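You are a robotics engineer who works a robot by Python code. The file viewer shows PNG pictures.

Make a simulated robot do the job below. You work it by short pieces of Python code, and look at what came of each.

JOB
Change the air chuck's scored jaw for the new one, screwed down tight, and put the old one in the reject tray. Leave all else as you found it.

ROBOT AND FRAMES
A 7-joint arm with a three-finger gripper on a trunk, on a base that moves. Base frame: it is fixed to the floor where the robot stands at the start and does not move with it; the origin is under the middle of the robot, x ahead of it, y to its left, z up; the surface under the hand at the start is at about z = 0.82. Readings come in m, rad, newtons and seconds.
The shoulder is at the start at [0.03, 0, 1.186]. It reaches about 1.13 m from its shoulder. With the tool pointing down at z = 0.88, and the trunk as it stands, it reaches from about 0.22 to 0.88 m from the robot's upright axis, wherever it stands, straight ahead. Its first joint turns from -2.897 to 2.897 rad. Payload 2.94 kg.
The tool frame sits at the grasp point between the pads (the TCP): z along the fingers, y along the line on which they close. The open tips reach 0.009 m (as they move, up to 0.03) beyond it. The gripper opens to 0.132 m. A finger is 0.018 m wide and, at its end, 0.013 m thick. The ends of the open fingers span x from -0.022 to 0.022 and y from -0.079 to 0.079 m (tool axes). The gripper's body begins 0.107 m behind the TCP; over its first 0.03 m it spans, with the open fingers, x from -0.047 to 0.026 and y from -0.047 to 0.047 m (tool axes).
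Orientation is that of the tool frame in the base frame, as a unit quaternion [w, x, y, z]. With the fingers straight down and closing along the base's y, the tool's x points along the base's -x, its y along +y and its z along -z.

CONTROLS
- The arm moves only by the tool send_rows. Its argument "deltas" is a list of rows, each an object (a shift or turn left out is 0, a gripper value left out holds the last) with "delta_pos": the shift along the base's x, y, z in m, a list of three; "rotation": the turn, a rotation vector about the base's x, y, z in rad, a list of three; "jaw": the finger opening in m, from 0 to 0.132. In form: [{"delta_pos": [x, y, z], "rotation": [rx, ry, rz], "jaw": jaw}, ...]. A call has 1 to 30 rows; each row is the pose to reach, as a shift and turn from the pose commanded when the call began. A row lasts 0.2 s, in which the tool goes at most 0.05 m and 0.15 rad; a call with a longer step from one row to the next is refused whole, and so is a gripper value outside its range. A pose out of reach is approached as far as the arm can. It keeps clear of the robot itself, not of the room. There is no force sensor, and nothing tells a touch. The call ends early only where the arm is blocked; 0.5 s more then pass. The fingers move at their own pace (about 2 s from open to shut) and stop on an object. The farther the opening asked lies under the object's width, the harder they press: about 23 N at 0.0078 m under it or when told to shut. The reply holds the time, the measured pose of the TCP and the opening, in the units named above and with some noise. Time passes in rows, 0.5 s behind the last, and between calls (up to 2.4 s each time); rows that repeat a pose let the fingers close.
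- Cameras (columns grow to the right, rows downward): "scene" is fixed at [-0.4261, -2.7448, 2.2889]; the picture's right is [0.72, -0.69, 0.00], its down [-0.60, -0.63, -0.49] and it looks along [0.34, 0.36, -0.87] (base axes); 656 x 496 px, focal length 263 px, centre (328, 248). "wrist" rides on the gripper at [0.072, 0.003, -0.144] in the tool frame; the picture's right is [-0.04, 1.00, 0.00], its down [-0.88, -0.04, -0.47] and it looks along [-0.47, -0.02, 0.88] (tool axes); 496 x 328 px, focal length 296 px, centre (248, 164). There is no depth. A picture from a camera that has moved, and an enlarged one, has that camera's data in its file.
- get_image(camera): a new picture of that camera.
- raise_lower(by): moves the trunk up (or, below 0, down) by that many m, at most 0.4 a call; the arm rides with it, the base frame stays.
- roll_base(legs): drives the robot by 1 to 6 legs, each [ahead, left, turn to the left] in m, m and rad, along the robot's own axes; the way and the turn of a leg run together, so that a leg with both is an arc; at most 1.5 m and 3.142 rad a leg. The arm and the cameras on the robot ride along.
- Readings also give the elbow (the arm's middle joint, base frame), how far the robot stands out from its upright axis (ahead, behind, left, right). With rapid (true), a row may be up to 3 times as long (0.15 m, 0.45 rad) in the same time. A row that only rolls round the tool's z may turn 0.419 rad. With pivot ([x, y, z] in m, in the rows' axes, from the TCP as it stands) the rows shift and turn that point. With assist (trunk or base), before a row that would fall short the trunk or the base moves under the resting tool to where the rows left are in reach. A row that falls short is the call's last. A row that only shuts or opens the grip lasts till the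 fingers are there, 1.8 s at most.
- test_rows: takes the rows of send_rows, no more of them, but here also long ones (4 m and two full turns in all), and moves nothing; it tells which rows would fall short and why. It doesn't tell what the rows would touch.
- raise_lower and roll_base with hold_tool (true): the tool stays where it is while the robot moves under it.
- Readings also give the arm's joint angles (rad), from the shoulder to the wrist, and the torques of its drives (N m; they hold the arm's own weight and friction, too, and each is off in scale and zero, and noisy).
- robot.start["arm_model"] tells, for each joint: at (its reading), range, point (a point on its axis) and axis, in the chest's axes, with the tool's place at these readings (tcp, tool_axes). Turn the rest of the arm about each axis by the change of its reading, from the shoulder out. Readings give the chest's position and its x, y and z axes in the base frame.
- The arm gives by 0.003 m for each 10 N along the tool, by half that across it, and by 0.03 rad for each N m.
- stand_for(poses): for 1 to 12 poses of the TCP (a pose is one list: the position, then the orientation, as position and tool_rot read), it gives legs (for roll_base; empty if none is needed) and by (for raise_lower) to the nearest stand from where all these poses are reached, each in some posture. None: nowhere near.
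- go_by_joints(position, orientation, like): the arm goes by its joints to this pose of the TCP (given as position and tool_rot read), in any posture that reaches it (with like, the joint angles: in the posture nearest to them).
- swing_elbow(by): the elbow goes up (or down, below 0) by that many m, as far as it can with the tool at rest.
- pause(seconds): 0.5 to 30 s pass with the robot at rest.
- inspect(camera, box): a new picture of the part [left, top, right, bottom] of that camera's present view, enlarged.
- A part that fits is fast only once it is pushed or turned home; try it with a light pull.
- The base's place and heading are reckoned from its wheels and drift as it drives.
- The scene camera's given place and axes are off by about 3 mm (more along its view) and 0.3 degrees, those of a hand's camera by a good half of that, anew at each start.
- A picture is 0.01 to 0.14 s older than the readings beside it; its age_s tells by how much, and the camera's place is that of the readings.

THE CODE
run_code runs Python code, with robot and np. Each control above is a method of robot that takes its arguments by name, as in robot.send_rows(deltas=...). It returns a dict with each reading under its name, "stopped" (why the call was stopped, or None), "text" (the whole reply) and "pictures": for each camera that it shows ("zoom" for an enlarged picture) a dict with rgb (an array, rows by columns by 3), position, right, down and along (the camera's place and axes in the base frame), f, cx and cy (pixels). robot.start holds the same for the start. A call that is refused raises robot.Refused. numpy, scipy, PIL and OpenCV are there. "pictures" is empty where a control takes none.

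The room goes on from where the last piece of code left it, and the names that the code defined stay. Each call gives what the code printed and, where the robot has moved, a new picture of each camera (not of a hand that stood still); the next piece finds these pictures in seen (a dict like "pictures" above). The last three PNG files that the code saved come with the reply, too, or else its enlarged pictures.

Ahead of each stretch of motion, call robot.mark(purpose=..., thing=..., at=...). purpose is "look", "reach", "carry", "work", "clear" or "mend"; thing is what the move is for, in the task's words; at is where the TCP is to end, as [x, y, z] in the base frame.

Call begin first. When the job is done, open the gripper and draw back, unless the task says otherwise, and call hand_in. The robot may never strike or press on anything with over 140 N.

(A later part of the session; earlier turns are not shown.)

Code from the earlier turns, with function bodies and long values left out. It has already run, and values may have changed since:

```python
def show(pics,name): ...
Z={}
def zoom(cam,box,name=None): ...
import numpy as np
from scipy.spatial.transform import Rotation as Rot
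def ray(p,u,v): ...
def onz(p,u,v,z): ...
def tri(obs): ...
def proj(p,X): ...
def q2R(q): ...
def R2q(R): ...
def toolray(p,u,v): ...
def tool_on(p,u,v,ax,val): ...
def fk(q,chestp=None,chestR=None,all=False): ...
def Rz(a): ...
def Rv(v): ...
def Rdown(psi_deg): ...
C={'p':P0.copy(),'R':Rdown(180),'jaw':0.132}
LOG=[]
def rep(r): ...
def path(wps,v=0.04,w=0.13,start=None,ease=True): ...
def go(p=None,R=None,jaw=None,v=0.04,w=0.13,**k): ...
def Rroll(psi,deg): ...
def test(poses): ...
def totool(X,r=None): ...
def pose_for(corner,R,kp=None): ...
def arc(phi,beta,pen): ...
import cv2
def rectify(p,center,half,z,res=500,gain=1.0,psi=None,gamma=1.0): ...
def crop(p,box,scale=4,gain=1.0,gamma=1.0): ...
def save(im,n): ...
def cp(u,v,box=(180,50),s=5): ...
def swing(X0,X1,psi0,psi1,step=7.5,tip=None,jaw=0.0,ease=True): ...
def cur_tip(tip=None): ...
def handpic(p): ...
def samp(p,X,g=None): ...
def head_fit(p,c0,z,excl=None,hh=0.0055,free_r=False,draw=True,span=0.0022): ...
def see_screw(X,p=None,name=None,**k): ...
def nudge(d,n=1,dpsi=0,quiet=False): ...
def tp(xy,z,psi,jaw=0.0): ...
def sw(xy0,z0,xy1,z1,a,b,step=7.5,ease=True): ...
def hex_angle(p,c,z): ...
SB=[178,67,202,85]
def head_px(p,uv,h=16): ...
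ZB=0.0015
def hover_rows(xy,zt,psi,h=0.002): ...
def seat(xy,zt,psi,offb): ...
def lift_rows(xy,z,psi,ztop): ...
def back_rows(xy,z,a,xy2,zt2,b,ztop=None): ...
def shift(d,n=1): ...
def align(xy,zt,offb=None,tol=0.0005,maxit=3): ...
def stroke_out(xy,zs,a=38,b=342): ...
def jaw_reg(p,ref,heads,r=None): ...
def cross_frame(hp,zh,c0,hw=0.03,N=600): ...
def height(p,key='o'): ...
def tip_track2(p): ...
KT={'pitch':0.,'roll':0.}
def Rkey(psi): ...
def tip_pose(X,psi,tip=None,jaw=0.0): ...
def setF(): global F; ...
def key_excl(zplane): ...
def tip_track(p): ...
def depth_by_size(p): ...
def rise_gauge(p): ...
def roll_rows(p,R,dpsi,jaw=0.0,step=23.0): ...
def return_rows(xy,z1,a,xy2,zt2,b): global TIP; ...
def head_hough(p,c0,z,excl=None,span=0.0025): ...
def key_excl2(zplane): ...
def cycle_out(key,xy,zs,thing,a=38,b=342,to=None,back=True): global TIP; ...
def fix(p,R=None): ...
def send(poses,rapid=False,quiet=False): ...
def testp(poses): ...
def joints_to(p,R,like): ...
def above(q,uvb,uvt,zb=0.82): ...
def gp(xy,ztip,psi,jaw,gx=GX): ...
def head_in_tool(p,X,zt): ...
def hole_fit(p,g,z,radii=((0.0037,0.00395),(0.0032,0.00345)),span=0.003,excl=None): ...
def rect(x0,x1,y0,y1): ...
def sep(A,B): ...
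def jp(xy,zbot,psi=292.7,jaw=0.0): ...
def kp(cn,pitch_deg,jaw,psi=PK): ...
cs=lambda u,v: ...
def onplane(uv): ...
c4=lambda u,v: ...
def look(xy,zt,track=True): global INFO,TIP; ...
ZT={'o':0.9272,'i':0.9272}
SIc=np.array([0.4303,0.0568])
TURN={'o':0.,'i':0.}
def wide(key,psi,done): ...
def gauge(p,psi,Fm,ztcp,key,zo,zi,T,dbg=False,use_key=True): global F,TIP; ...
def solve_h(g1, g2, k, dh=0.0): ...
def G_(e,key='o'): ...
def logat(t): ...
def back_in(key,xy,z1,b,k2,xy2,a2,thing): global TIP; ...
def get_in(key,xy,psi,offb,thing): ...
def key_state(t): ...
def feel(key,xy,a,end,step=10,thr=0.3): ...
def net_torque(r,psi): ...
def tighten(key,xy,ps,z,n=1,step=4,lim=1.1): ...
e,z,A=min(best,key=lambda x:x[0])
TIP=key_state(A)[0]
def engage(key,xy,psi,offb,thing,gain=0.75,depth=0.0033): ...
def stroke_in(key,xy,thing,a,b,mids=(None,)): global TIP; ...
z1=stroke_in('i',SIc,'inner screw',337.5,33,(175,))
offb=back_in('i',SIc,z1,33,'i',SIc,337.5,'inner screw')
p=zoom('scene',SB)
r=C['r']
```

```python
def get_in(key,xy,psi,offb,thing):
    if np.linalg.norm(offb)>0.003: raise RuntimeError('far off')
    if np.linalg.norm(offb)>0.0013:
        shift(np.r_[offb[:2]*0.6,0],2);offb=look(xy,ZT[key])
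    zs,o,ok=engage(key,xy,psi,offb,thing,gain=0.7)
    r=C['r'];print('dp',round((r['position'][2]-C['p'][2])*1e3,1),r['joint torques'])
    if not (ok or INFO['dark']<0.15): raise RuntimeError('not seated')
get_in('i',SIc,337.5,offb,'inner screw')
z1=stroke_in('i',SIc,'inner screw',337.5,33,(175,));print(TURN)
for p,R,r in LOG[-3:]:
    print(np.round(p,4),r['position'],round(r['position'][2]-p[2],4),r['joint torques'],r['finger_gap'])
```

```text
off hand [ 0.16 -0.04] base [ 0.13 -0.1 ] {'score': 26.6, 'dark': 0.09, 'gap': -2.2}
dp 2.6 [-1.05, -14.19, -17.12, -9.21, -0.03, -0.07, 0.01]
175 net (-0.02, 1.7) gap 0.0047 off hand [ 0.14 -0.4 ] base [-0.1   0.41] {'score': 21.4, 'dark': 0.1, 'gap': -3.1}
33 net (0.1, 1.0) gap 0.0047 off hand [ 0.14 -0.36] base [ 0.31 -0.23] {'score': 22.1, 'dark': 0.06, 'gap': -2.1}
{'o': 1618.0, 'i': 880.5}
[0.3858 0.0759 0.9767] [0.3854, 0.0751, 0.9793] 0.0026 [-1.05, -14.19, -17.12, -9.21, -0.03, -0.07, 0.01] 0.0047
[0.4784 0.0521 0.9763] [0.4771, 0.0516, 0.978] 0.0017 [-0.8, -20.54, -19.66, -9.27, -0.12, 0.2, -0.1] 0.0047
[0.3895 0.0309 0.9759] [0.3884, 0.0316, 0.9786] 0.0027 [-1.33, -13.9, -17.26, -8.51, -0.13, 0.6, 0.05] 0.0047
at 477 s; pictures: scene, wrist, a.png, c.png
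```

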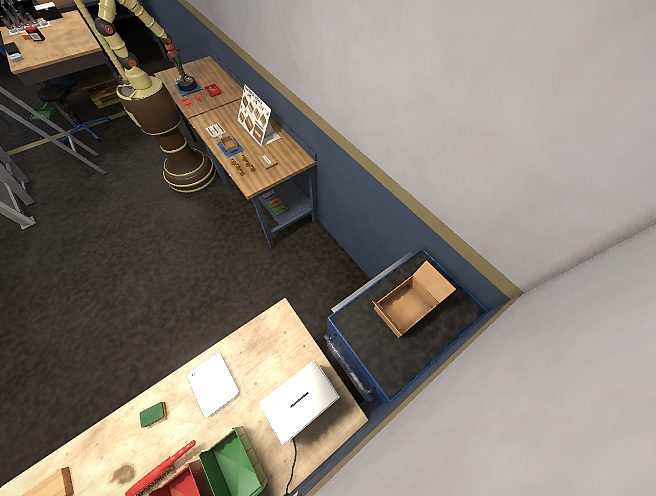

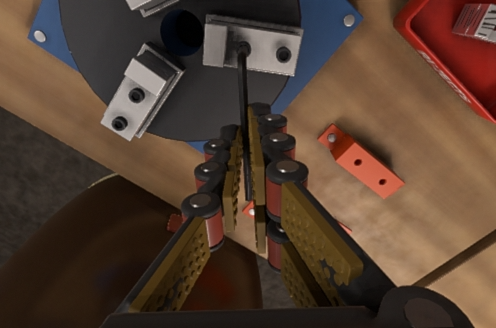

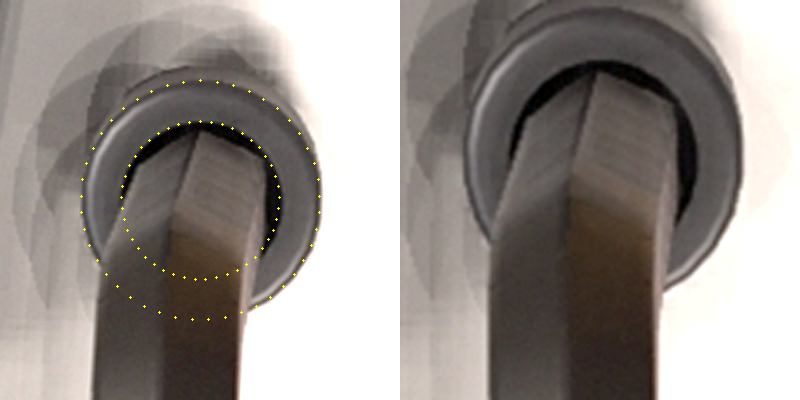

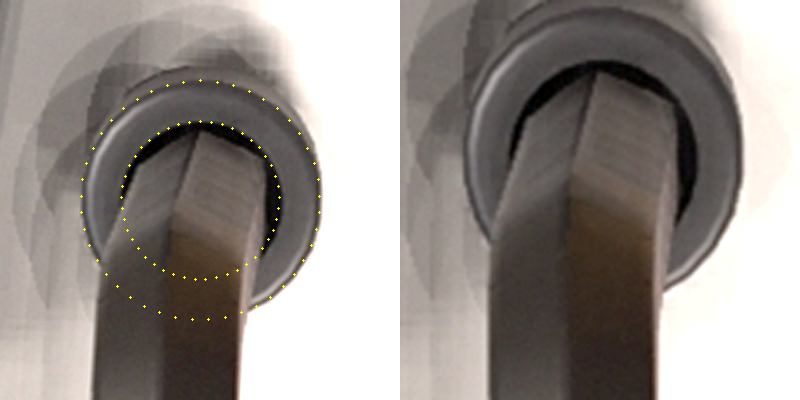

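```python
offb=back_in('i',SIc,z1,33,'i',SIc,337.5,'inner screw')
p=zoom('scene',SB);Z['i3sc_h']=p;save(crop(p,[150,180,450,400],3,1.2,0.8),'b.png')
get_in('i',SIc,337.5,offb,'inner screw')
z1=stroke_in('i',SIc,'inner screw',337.5,33,(175,));print(TURN)
for p,R,r in LOG[-3:]:
    print(np.round(p,4),r['position'],round(r['position'][2]-p[2],4),r['joint torques'],r['finger_gap'])
```

```text
tip [47.83  0.65 55.56] 0.37 off hand [-0.5  0.9] base [-0.12  1.02] {'score': 22.5, 'dark': 1.06, 'gap': 3.4}
off hand [ 0.2  -0.02] base [ 0.18 -0.1 ] {'score': 28.7, 'dark': 0.08, 'gap': -2.4}
dp 3.1 [-1.22, -13.57, -16.5, -9.13, -0.05, -0.22, -0.09]
175 net (0.01, -0.7) gap 0.0047 off hand [-0.2  -0.22] base [0.22 0.2 ] {'score': 19.9, 'dark': 0.09, 'gap': -1.7}
33 net (-0.04, 0.4) gap 0.0047 off hand [-0.1   0.12] base [-0.15  0.05] {'score': 19.0, 'dark': 0.06, 'gap': -1.9}
{'o': 1618.0, 'i': 1180.5}
[0.3859 0.0766 0.9753] [0.3854, 0.0758, 0.9784] 0.0031 [-1.22, -13.57, -16.5, -9.13, -0.05, -0.22, -0.09] 0.0047
[0.4783 0.0521 0.9755] [0.4766, 0.0535, 0.9786] 0.0031 [-1.48, -21.38, -20.68, -11.17, 0.03, -0.75, 0.04] 0.0047
[0.3896 0.031  0.9751] [0.3905, 0.0312, 0.978] 0.0029 [-1.54, -14.32, -17.17, -8.85, -0.01, 0.07, -0.06] 0.0047
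at 492 s; pictures: scene, wrist, b.png, a.png, c.png
```

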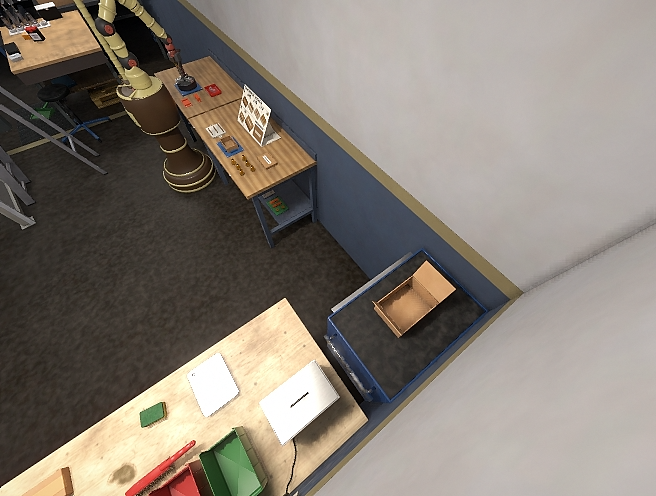

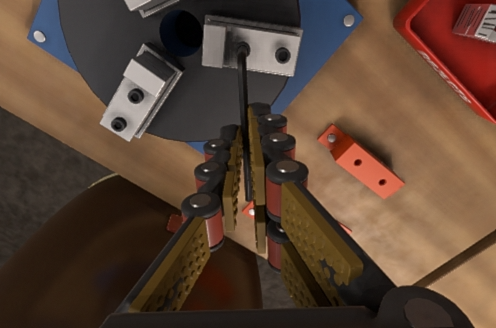

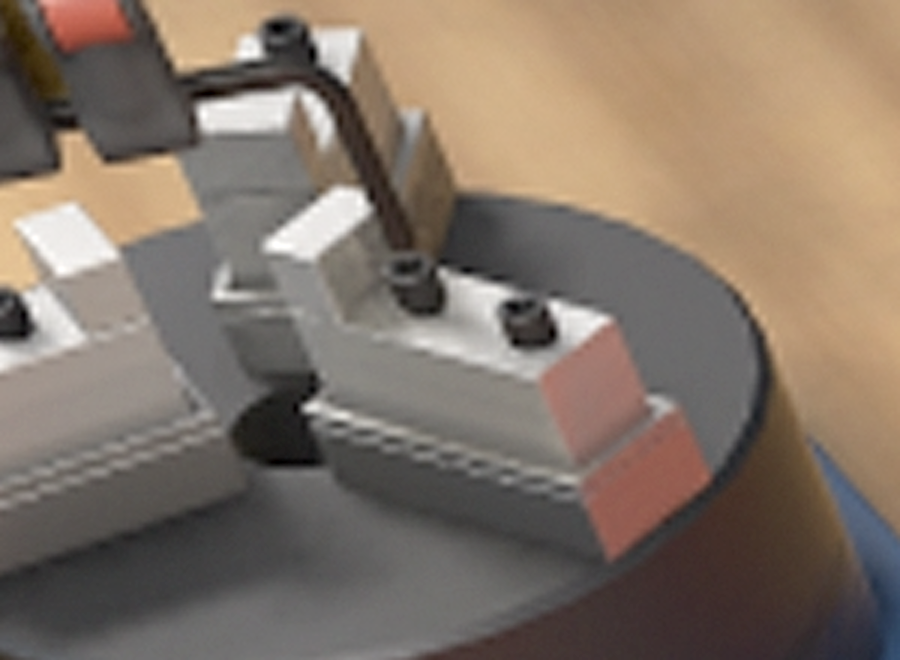

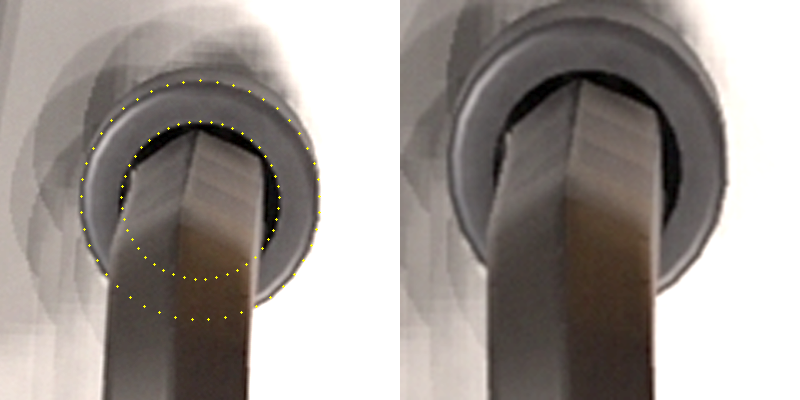

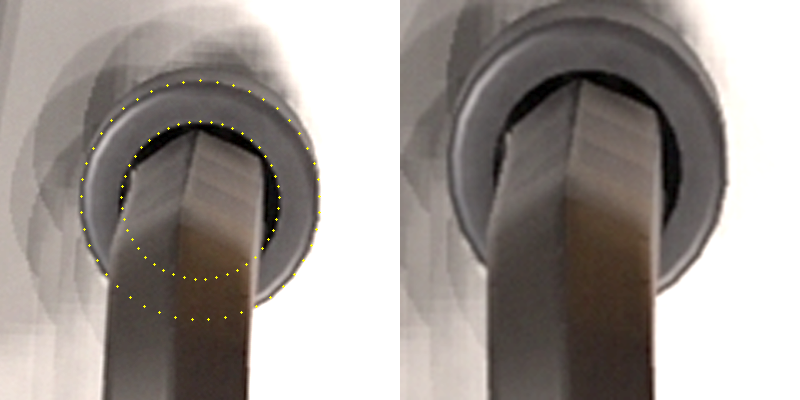

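```python
offb=back_in('i',SIc,z1,33,'i',SIc,337.5,'inner screw')
p=zoom('scene',SB);Z['i4sc_h']=p
save(np.hstack([crop(Z[k],[260,250,350,310],5,1.2,0.8) for k in ('i2sc_h','i3sc_h','i4sc_h')]),'b.png')
get_in('i',SIc,337.5,offb,'inner screw')
z1=stroke_in('i',SIc,'inner screw',337.5,33,(203,110));print(TURN)
for p,R,r in LOG[-4:]:
    print(np.round(p,4),r['position'],round(r['position'][2]-p[2],4),r['joint torques'],r['finger_gap'])
```

```text
tip [47.67  0.01 55.66] 0.39 off hand [-0.96 -0.1 ] base [-0.93  0.27] {'score': 20.7, 'dark': 1.12, 'gap': 2.6}
off hand [ 0.22 -0.32] base [ 0.08 -0.38] {'score': 25.0, 'dark': 0.1, 'gap': -2.4}
dp 2.7 [-1.36, -14.54, -16.6, -8.14, -0.06, 0.26, 0.05]
203 net (-0.08, -1.8) gap 0.0047 off hand [ 0.34 -1.02] base [-0.71  0.81] {'score': 20.4, 'dark': 0.11, 'gap': -2.6}
110 net (0.04, 1.6) gap 0.0047 off hand [ 0.28 -1.22] base [1.05 0.68] {'score': 23.5, 'dark': 0.14, 'gap': -2.7}
33 net (-0.03, -1.0) gap 0.0047 off hand [0.04 0.96] base [-0.49  0.83] {'score': 20.7, 'dark': 0.09, 'gap': -1.3}
{'o': 1618.0, 'i': 1480.5}
[0.3854 0.0761 0.9749] [0.384, 0.0767, 0.9776] 0.0027 [-1.36, -14.54, -16.6, -8.14, -0.06, 0.26, 0.05] 0.0047
[0.4748 0.0751 0.9749] [0.4756, 0.0743, 0.9771] 0.0022 [-2.3, -20.18, -19.4, -10.05, -0.19, -0.35, 0.01] 0.0047
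[0.4463 0.0114 0.9746] [0.4452, 0.012, 0.9767] 0.0021 [-0.16, -18.39, -18.85, -9.49, -0.64, 0.15, -0.04] 0.0047
[0.3897 0.031  0.9744] [0.39, 0.0309, 0.9779] 0.0035 [-1.43, -15.21, -18.51, -10.54, 0.24, -0.84, 0.02] 0.0047
at 509 s; pictures: scene, wrist, b.png, a.png, c.png
```

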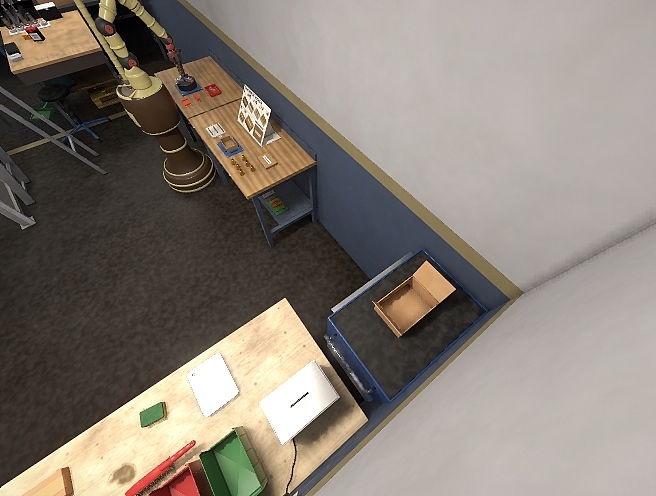

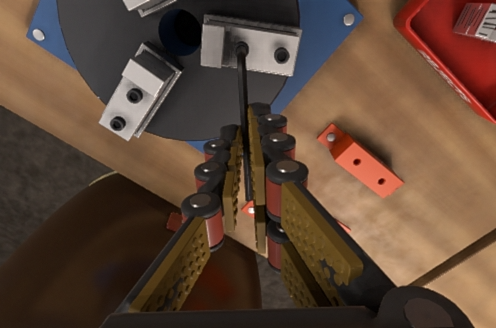

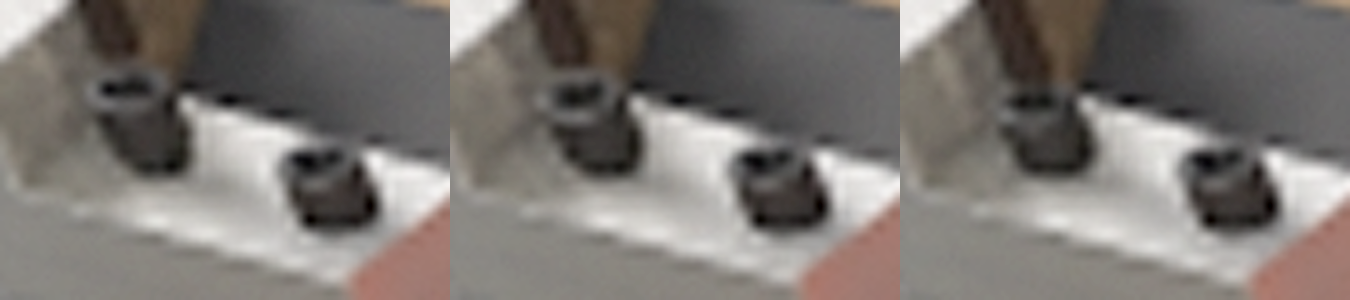

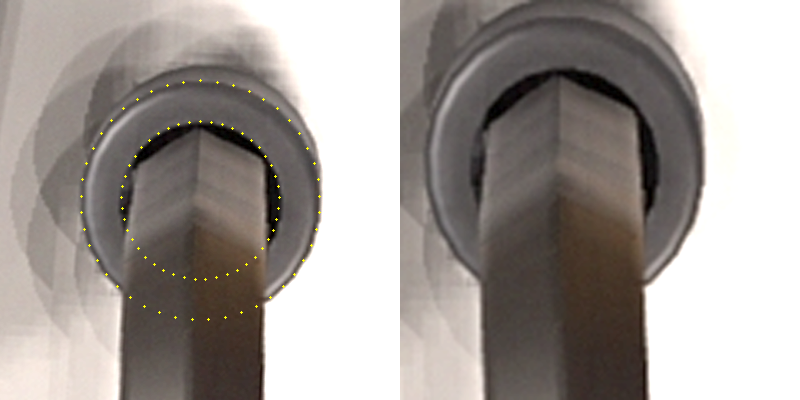

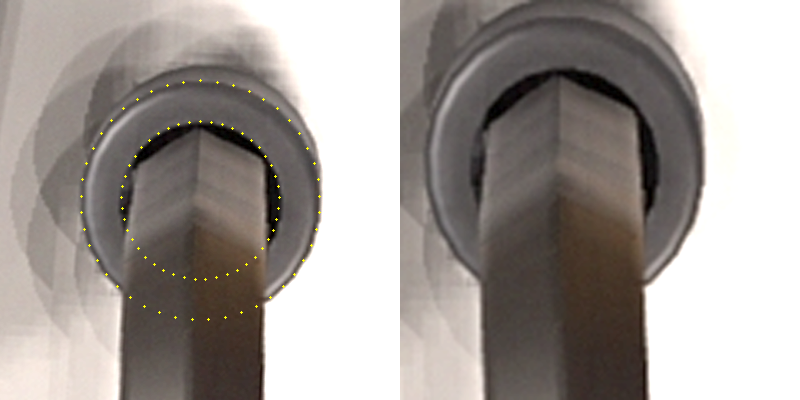

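```python
offb=back_in('i',SIc,z1,33,'i',SIc,337.5,'inner screw')
p=zoom('scene',SB);Z['i5sc_h']=p
pan=np.hstack([crop(Z[k],[260,250,350,310],5,1.2,0.8) for k in ('i3sc_h','i4sc_h','i5sc_h')]);save(pan,'b.png')
get_in('i',SIc,337.5,offb,'inner screw')
TIP=np.array([TIP[0],0.0003,TIP[2]])
z=ZT['i']-0.0035-ZB
robot.mark(purpose='work',thing='inner screw',at=tp(SIc,z,205)[0].tolist())
def turn_to(key,xy,a,b,z):
    z2=z-0.001*(a-b)/360
    r=send(sw(xy,z,xy,z2,a,b,7.5),quiet=True);TURN[key]+=a-b;ZT[key]-=0.001*(a-b)/360
    print(b,'net',net_torque(r,b),'gap',r['finger_gap'],r['joint torques'],'dp',round((r['position'][2]-C['p'][2])*1e3,1),end=' ');look(xy,ZT[key],False);return b,z2
TURN['i']-=4.5
ps,z=turn_to('i',SIc,337.5,255,z);print(TURN)
```

```text
tip [47.52 -0.27 55.77] 0.47 off hand [-0.08 -1.32] base [-0.58 -1.19] {'score': 28.2, 'dark': 0.73, 'gap': 3.6}
tip [47.67 -0.28 55.67] 0.43 off hand [-0.3  -0.84] base [-0.6  -0.66] {'score': 26.9, 'dark': 0.7, 'gap': 3.3}
off hand [-0.72  0.06] base [-0.64  0.33] {'score': 20.4, 'dark': 1.04, 'gap': -1.8}
dp 3.7 [-1.13, -12.03, -15.88, -8.91, -0.15, -0.68, -0.07]
Traceback (most recent call last):
  File "code131", line 4, in <module>
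    get_in('i',SIc,337.5,offb,'inner screw')
    ~~~~~~^^^^^^^^^^^^^^^^^^^^^^^^^^^^^^^^^^
  File "code128", line 7, in get_in
    if not (ok or INFO['dark']<0.15): raise RuntimeError('not seated')
                                      ^^^^^^^^^^^^^^^^^^^^^^^^^^^^^^^^
RuntimeError: not seated
at 516 s; pictures: scene, wrist, b.png, a.png
```

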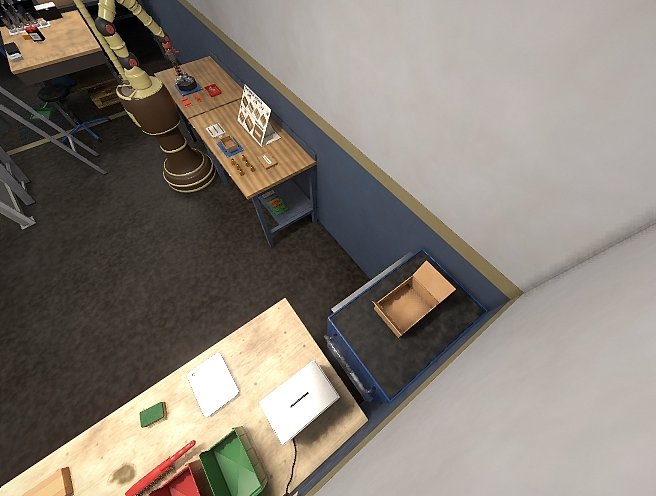

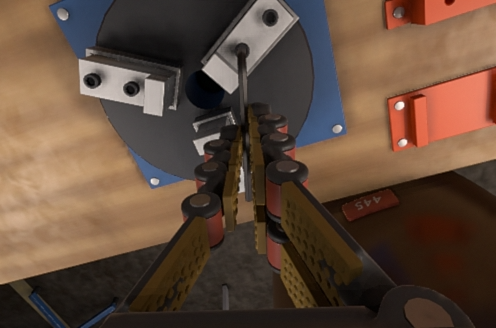

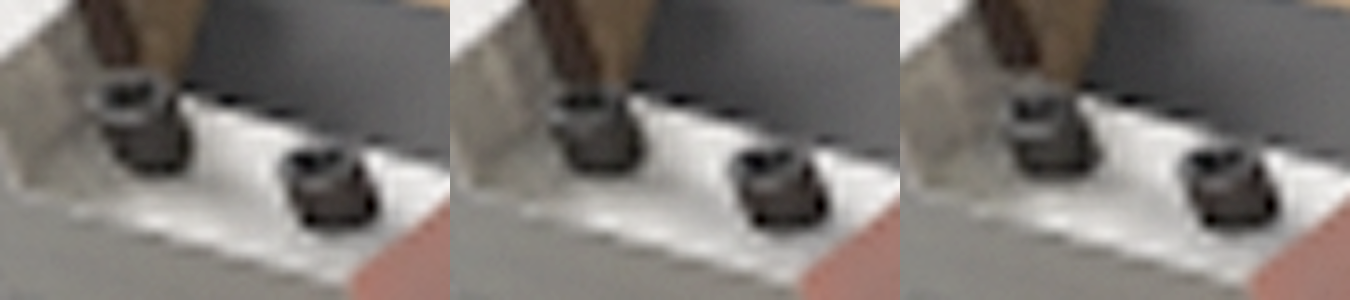

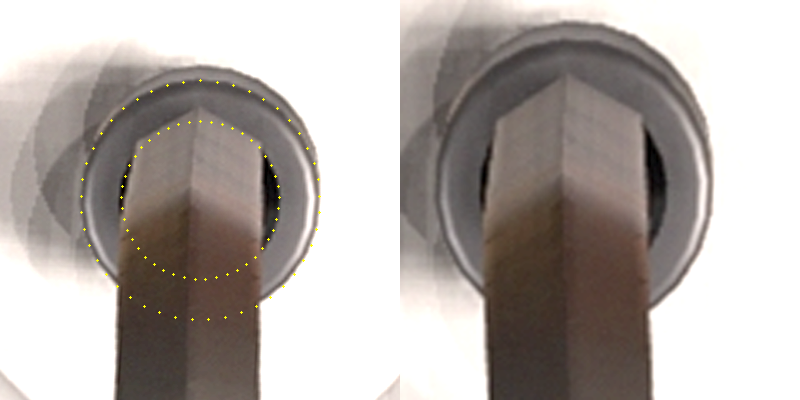

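```python
robot.mark(purpose='mend',thing='inner screw',at=tp(SIc,ZT['i']-0.004,337.5)[0].tolist())
d=np.array([-0.00064,0.00033,0])*1.25
p0,R0=C['p'].copy(),C['R'].copy()
r=send([(p0+d*0.3+[0,0,0.002],R0,0.0),(p0+d+[0,0,0.0025],R0,0.0),(p0+d+[0,0,0.0012],R0,0.0),(p0+d+[0,0,0.0003],R0,0.0)],quiet=True)
o=look(SIc,ZT['i'],False);print(round((r['position'][2]-C['p'][2])*1e3,1),r['joint torques'])
```

```text
off hand [0.14 0.76] base [0.42 0.65] {'score': 21.7, 'dark': 0.5, 'gap': 0.5}
5.7 [-0.77, -14.68, -17.42, -8.23, -0.28, -0.02, 0.09]
at 517 s; pictures: scene, wrist, a.png
```

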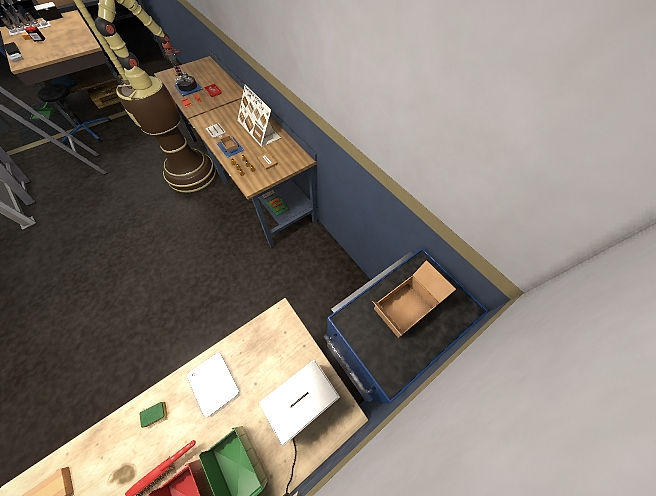

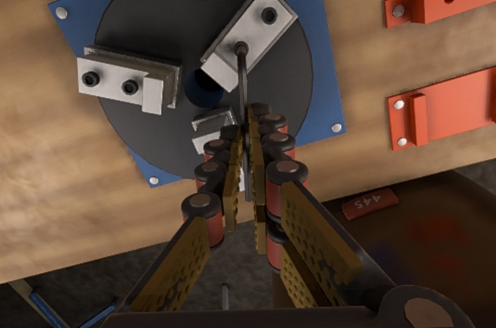

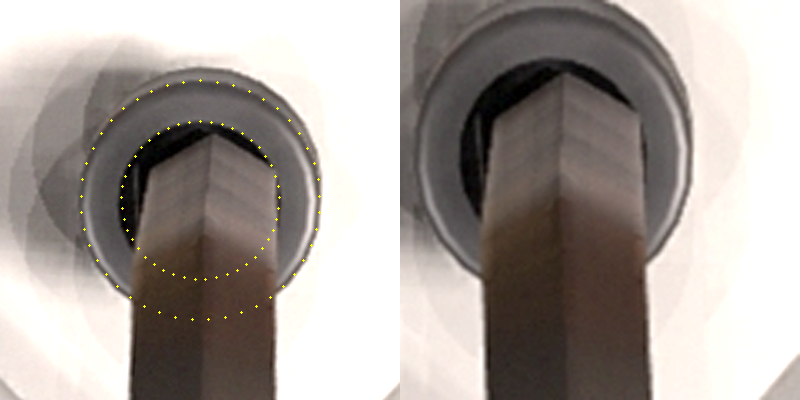

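```python
d=np.array([0.00042,0.00065,0])*0.8
p0,R0=C['p'].copy(),C['R'].copy()
r=send([(p0+d+[0,0,-0.0002],R0,0.0),(p0+d+[0,0,-0.0008],R0,0.0)],quiet=True)
o=look(SIc,ZT['i'],False);print(round((r['position'][2]-C['p'][2])*1e3,1),r['joint torques'],r['position'],C['p'])
```

```text
off hand [0.24 0.02] base [ 0.23 -0.07] {'score': 19.8, 'dark': 0.13, 'gap': -2.6}
3.4 [-1.69, -14.26, -17.32, -8.85, -0.15, -0.06, 0.09] [0.3851, 0.0753, 0.9765] [0.3848 0.0757 0.9731]
at 517 s; pictures: scene, wrist, a.png
```

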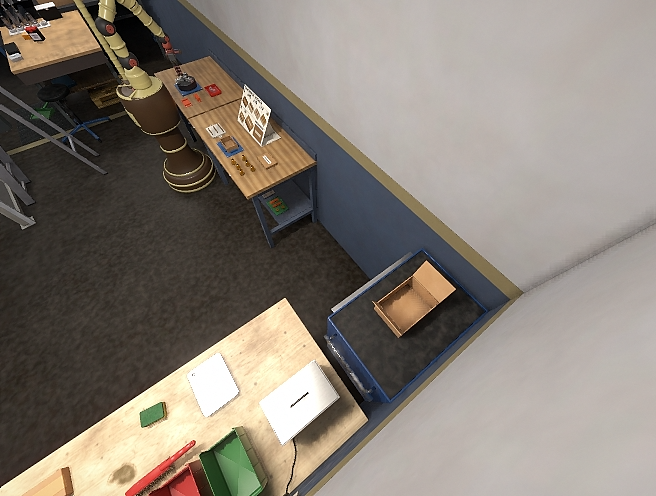

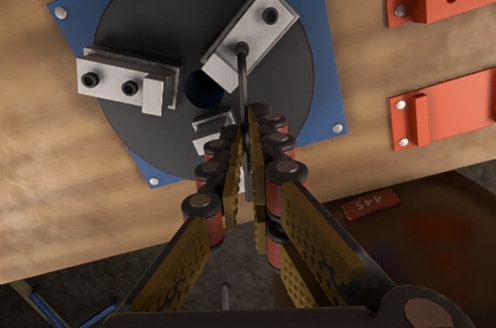

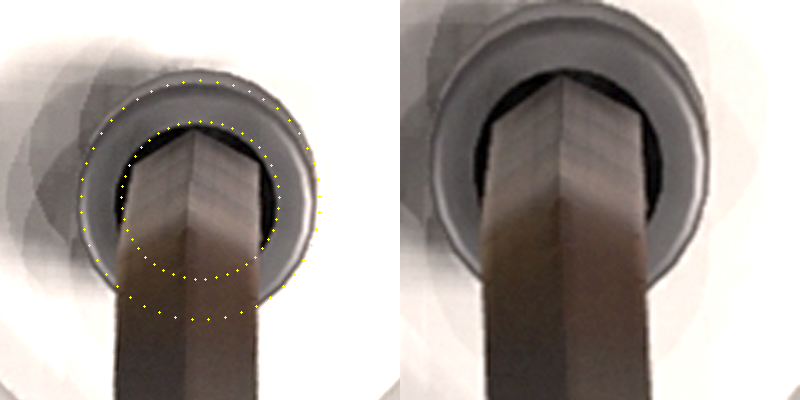

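```python
TIP=np.array([TIP[0],0.0003,TIP[2]])
z=ZT['i']-0.0040-ZB
robot.mark(purpose='work',thing='inner screw',at=tp(SIc,z,205)[0].tolist())
def turn_to(key,xy,a,b,z):
    z2=z-0.001*(a-b)/360
    r=send(sw(xy,z,xy,z2,a,b,7.5),quiet=True);TURN[key]+=a-b;ZT[key]-=0.001*(a-b)/360
    print(b,'net',net_torque(r,b),'gap',r['finger_gap'],r['joint torques'],'dp',round((r['position'][2]-C['p'][2])*1e3,1),end=' ');look(xy,ZT[key],False);return b,z2
print(tp(SIc,z,337.5)[0]-C['p'])
TURN['i']-=4.5
ps,z=turn_to('i',SIc,337.5,255,z);print(TURN)
```

```text
[0.0012 0.0001 0.0005]
255 net (0.2, 1.4) gap 0.0047 [-1.58, -17.99, -18.67, -10.01, -0.07, -0.71, 0.13] dp 2.2 off hand [ 0.28 -1.44] base [-1.46  0.1 ] {'score': 22.2, 'dark': 0.08, 'gap': -3.3}
{'o': 1618.0, 'i': 1558.5}
at 520 s; pictures: scene, wrist, a.png
```

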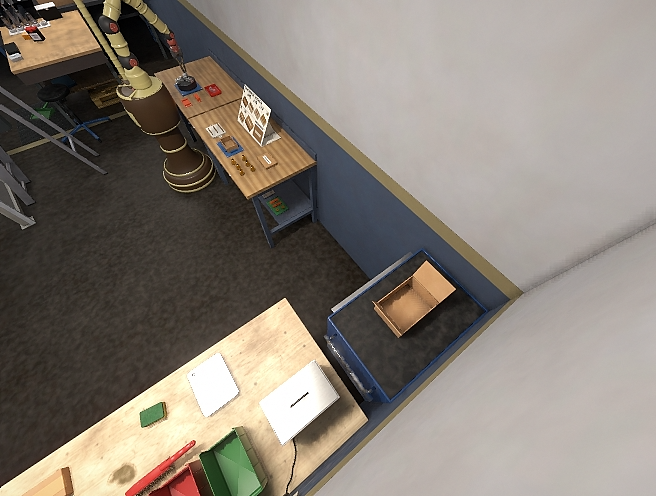

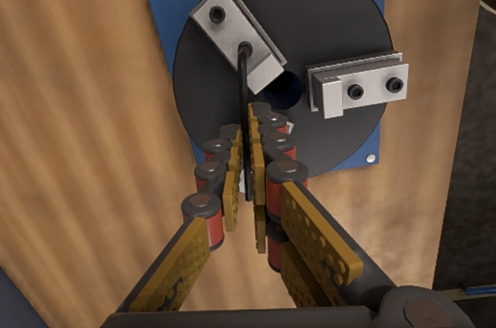

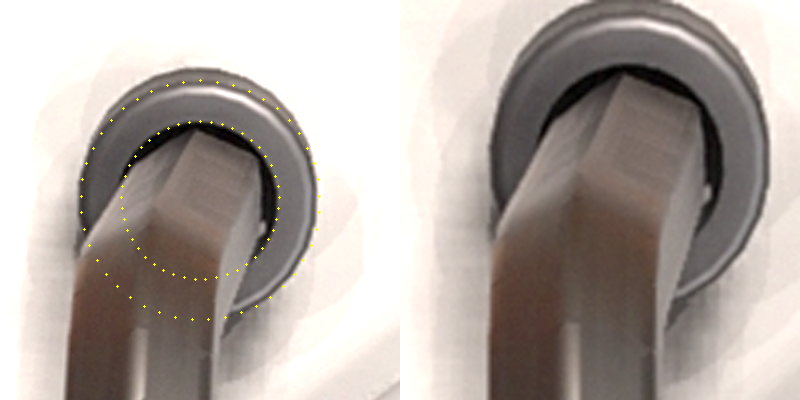

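```python
XI=np.array(SIc[:2])+[-0.0007,0.0002]
ps,z=turn_to('i',XI,255,228,z);print(TURN)
```

```text
228 net (0.16, 1.5) gap 0.0047 [0.07, -17.53, -17.06, -7.66, -0.58, 0.49, 0.09] dp 2.4 off hand [ 0.7 -0.4] base [-0.77 -0.25] {'score': 18.7, 'dark': 0.43, 'gap': -3.1}
{'o': 1618.0, 'i': 1585.5}
at 521 s; pictures: scene, wrist, a.png
```

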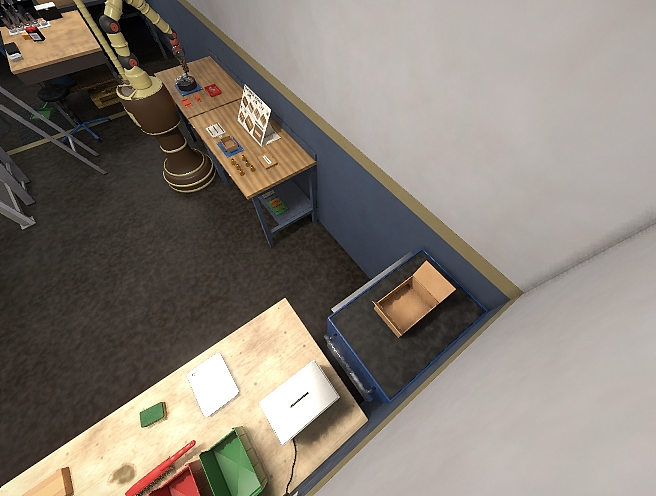

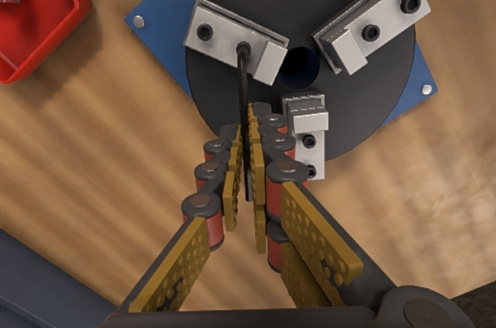

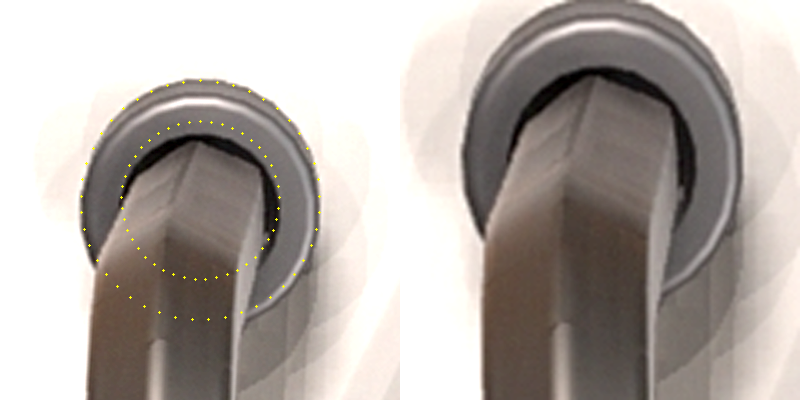

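```python
def snug(key,xy,ps,z,n,step,lim):
    pan=[]
    for i in range(n):
        z-=0.001*step/360
        r=send([tp(xy,z,ps-step/2),tp(xy,z,ps-step)],quiet=True);ps-=step;TURN[key]+=step;ZT[key]-=0.001*step/360
        e=np.degrees(Rot.from_matrix(q2R(r['tool_rot'])@C['R'].T).as_rotvec());nt=net_torque(r,ps)
        print(ps,'net',nt,'J7',r['joint torques'][6],'gap',r['finger_gap'],'yaw err',round(e[2],2),end=' ');o=look(xy,ZT[key],False);pan.append(cv2.resize(Z['panel'][:,400:],(260,260)))
        if nt[0]>lim or r['finger_gap']>0.0062 or np.linalg.norm(o)>0.0022 or INFO['dark']>0.8: break
    save(np.hstack(pan),'b.png');return ps,z
ps,z=snug('i',XI,ps,z,5,10,0.42);print(TURN)
```

```text
218 net (0.07, 2.6) J7 -0.06 gap 0.0047 yaw err -0.19 off hand [ 0.16 -0.78] base [-0.61  0.52] {'score': 18.6, 'dark': 0.12, 'gap': -2.1}
208 net (0.04, 3.2) J7 -0.12 gap 0.0051 yaw err 0.24 off hand [ 0.28 -0.54] base [-0.5   0.35] {'score': 19.3, 'dark': 0.15, 'gap': -2.8}
198 net (0.12, 1.8) J7 0.03 gap 0.0051 yaw err 0.19 off hand [ 0.16 -0.8 ] base [-0.4   0.71] {'score': 18.2, 'dark': 0.12, 'gap': -1.3}
188 net (0.19, 1.0) J7 0.14 gap 0.0051 yaw err 0.49 off hand [ 0.26 -0.42] base [-0.32  0.38] {'score': 19.2, 'dark': 0.12, 'gap': -2.2}
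178 net (0.25, 1.3) J7 0.19 gap 0.0051 yaw err 0.05 off hand [ 0.36 -0.1 ] base [-0.36  0.11] {'score': 26.7, 'dark': 0.12, 'gap': -3.5}
{'o': 1618.0, 'i': 1635.5}
at 525 s; pictures: scene, wrist, a.png, b.png
```

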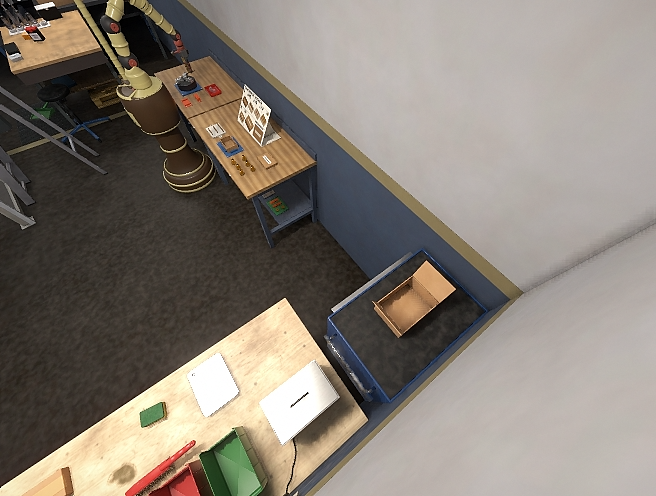

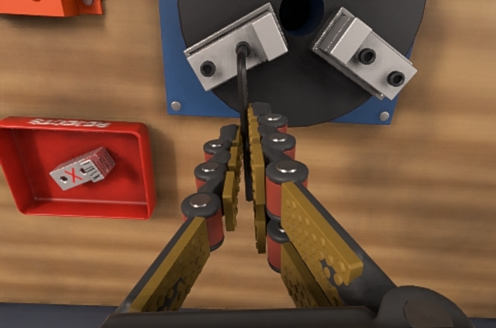

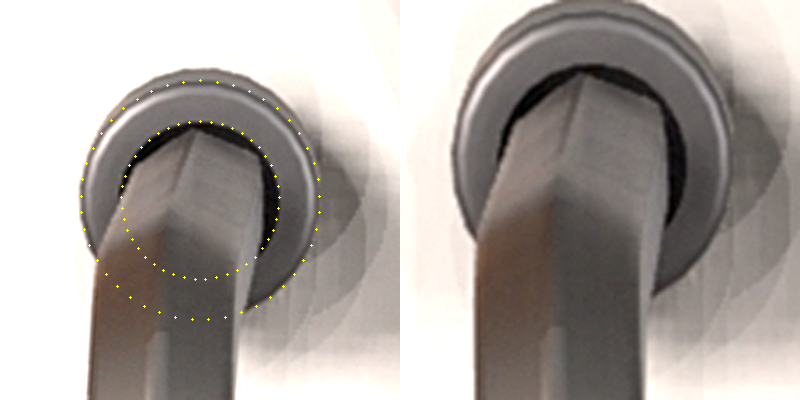

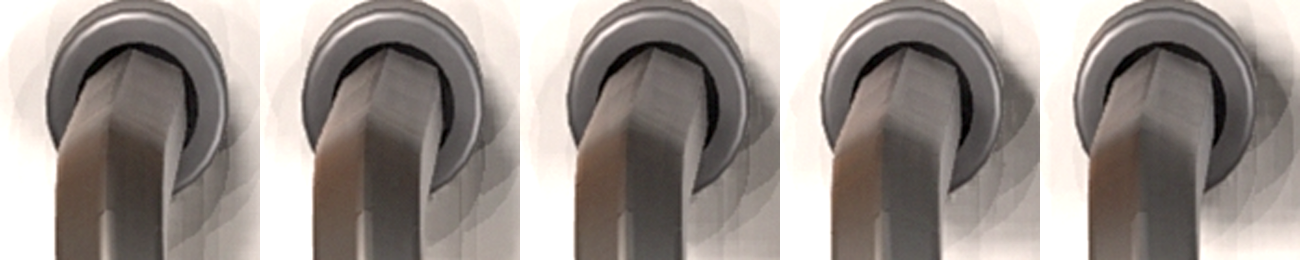

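```python
XI=np.array(SIc[:2])+[-0.0005,0.0004]
ps,z=turn_to('i',XI,ps,ps-30,z)
if net_torque(C['r'],ps)[0]<0.42: ps,z=snug('i',XI,ps,z,3,12,0.45)
print(TURN)
```

```text
148 net (0.27, 2.6) gap 0.0051 [-0.91, -17.65, -16.91, -7.2, -0.02, 1.01, 0.15] dp 3.1 off hand [0.26 0.34] base [-0.4  -0.15] {'score': 22.8, 'dark': 0.1, 'gap': -2.4}
136 net (0.42, 4.1) J7 0.22 gap 0.0051 yaw err 0.21 off hand [0.28 0.08] base [-0.26  0.14] {'score': 29.4, 'dark': 0.08, 'gap': -2.3}
124 net (0.45, 2.0) J7 0.35 gap 0.0051 yaw err 0.56 off hand [0.36 0.06] base [-0.25  0.26] {'score': 25.6, 'dark': 0.12, 'gap': -2.9}
112 net (0.59, 3.3) J7 0.43 gap 0.0051 yaw err 0.59 off hand [0.32 0.7 ] base [-0.77  0.03] {'score': 23.1, 'dark': 0.13, 'gap': -2.6}
{'o': 1618.0, 'i': 1701.5}
at 529 s; pictures: scene, wrist, a.png, b.png
```

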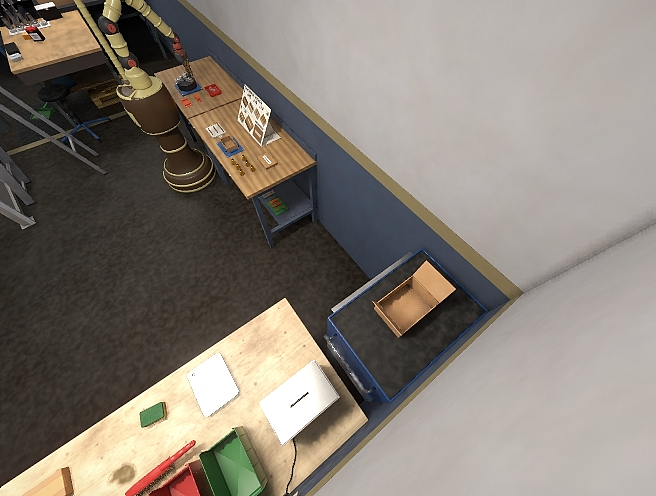

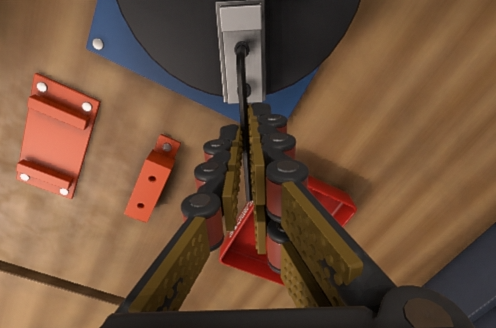

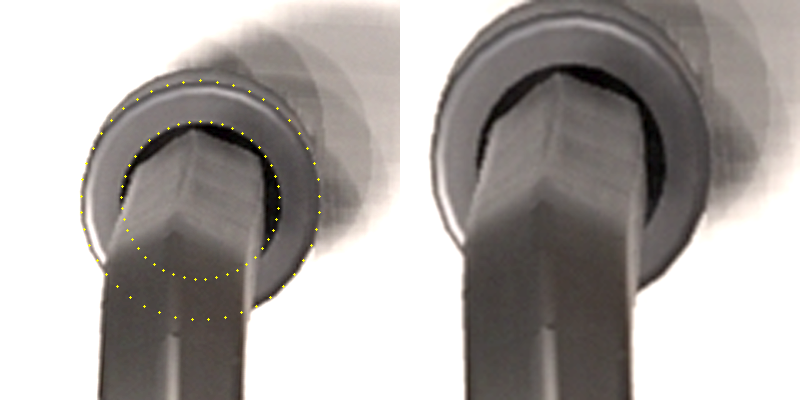

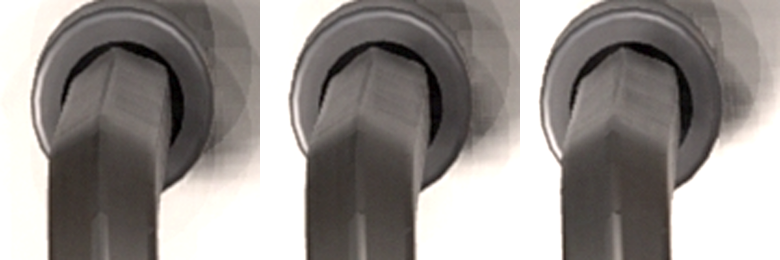

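```python
ps,z=snug('i',XI,ps,z,8,6,1.05);print(TURN,C['r']['joint torques'])
```

```text
106 net (0.49, 3.3) J7 0.33 gap 0.0051 yaw err 0.42 off hand [0.3  0.44] base [-0.51  0.17] {'score': 23.0, 'dark': 0.12, 'gap': -2.7}
100 net (0.66, 2.6) J7 0.54 gap 0.0051 yaw err 0.3 off hand [0.42 0.5 ] base [-0.57  0.33] {'score': 22.5, 'dark': 0.09, 'gap': -3.7}
94 net (0.65, 3.6) J7 0.48 gap 0.0051 yaw err 0.78 off hand [0.3 0.7] base [-0.72  0.25] {'score': 22.7, 'dark': 0.09, 'gap': -2.8}
88 net (0.61, 3.5) J7 0.44 gap 0.0051 yaw err 0.54 off hand [0.26 0.74] base [-0.73  0.29] {'score': 22.6, 'dark': 0.08, 'gap': -2.5}
82 net (0.67, 3.3) J7 0.51 gap 0.0051 yaw err 0.62 off hand [0.28 0.74] base [-0.69  0.38] {'score': 22.3, 'dark': 0.09, 'gap': -2.9}
76 net (0.69, 3.9) J7 0.5 gap 0.0056 yaw err 0.93 off hand [0.26 0.9 ] base [-0.81  0.47] {'score': 22.3, 'dark': 0.04, 'gap': -2.6}
70 net (0.87, 3.5) J7 0.7 gap 0.0056 yaw err 1.04 off hand [0.3  1.02] base [-0.86  0.63] {'score': 21.7, 'dark': 0.06, 'gap': -3.0}
64 net (1.45, 11.3) J7 0.91 gap 0.008 yaw err 1.51 off hand [1.96 2.7 ] base [-1.57  2.95] {'score': 7.7, 'dark': 0.71, 'gap': -2.9}
{'o': 1618.0, 'i': 1749.5} [-3.86, -12.51, -12.16, -2.08, 1.8, 2.78, 0.91]
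at 535 s; pictures: scene, wrist, a.png
```

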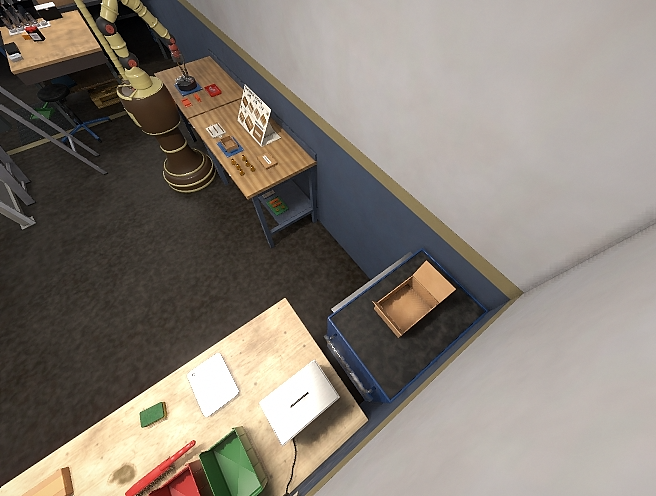

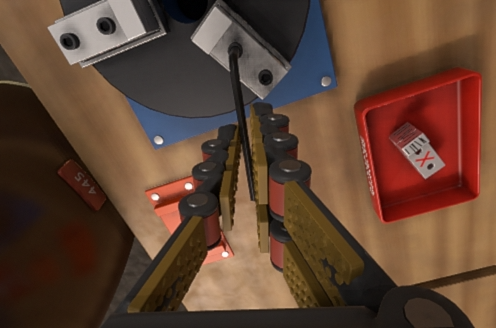

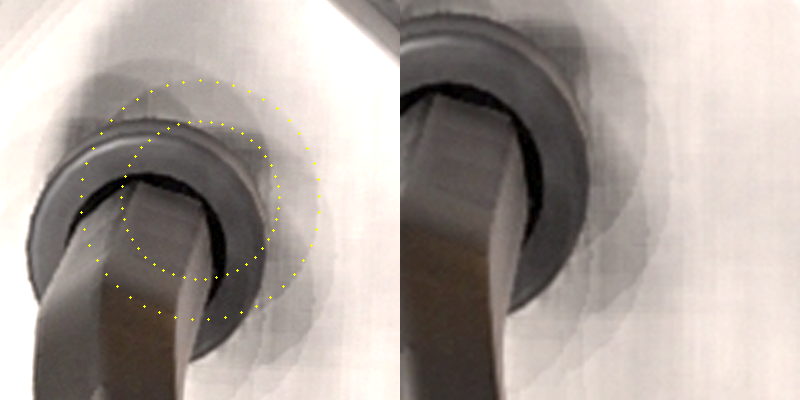

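```python
import linecache
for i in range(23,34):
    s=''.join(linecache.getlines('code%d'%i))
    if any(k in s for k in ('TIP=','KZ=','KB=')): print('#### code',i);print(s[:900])
save(np.hstack([Z['w1_key']['rgb'],Z['w2_key']['rgb'],Z['w3_key']['rgb']]),'a.png')
save(np.hstack([Z['w4_key']['rgb'],Z['w5_key']['rgb'],Z['w6_key']['rgb']]),'b.png')
save(np.hstack([Z['s5']['rgb'],Z['s6']['rgb']]),'c.png')
```

```text
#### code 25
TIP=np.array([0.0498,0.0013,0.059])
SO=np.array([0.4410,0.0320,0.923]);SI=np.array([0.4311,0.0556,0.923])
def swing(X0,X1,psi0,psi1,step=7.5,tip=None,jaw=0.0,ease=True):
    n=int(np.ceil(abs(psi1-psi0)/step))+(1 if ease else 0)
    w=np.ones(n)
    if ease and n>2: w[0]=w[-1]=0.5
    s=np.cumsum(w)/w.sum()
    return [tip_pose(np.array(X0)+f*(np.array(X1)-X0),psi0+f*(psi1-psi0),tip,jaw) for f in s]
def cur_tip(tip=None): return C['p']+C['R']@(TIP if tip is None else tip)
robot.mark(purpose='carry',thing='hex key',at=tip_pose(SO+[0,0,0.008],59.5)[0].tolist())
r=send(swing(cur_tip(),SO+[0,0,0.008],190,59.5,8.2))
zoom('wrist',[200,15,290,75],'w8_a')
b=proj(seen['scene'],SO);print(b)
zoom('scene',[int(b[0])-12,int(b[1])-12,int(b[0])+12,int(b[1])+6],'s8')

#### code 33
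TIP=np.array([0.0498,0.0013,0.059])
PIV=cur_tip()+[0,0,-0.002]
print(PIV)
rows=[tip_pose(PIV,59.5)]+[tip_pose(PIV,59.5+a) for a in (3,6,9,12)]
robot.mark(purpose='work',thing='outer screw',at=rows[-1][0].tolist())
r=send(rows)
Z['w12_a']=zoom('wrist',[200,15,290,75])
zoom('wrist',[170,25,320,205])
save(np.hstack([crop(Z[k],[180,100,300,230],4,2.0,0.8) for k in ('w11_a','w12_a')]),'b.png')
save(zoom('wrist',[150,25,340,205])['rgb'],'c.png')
at 535 s; pictures: a.png, b.png, c.png
```

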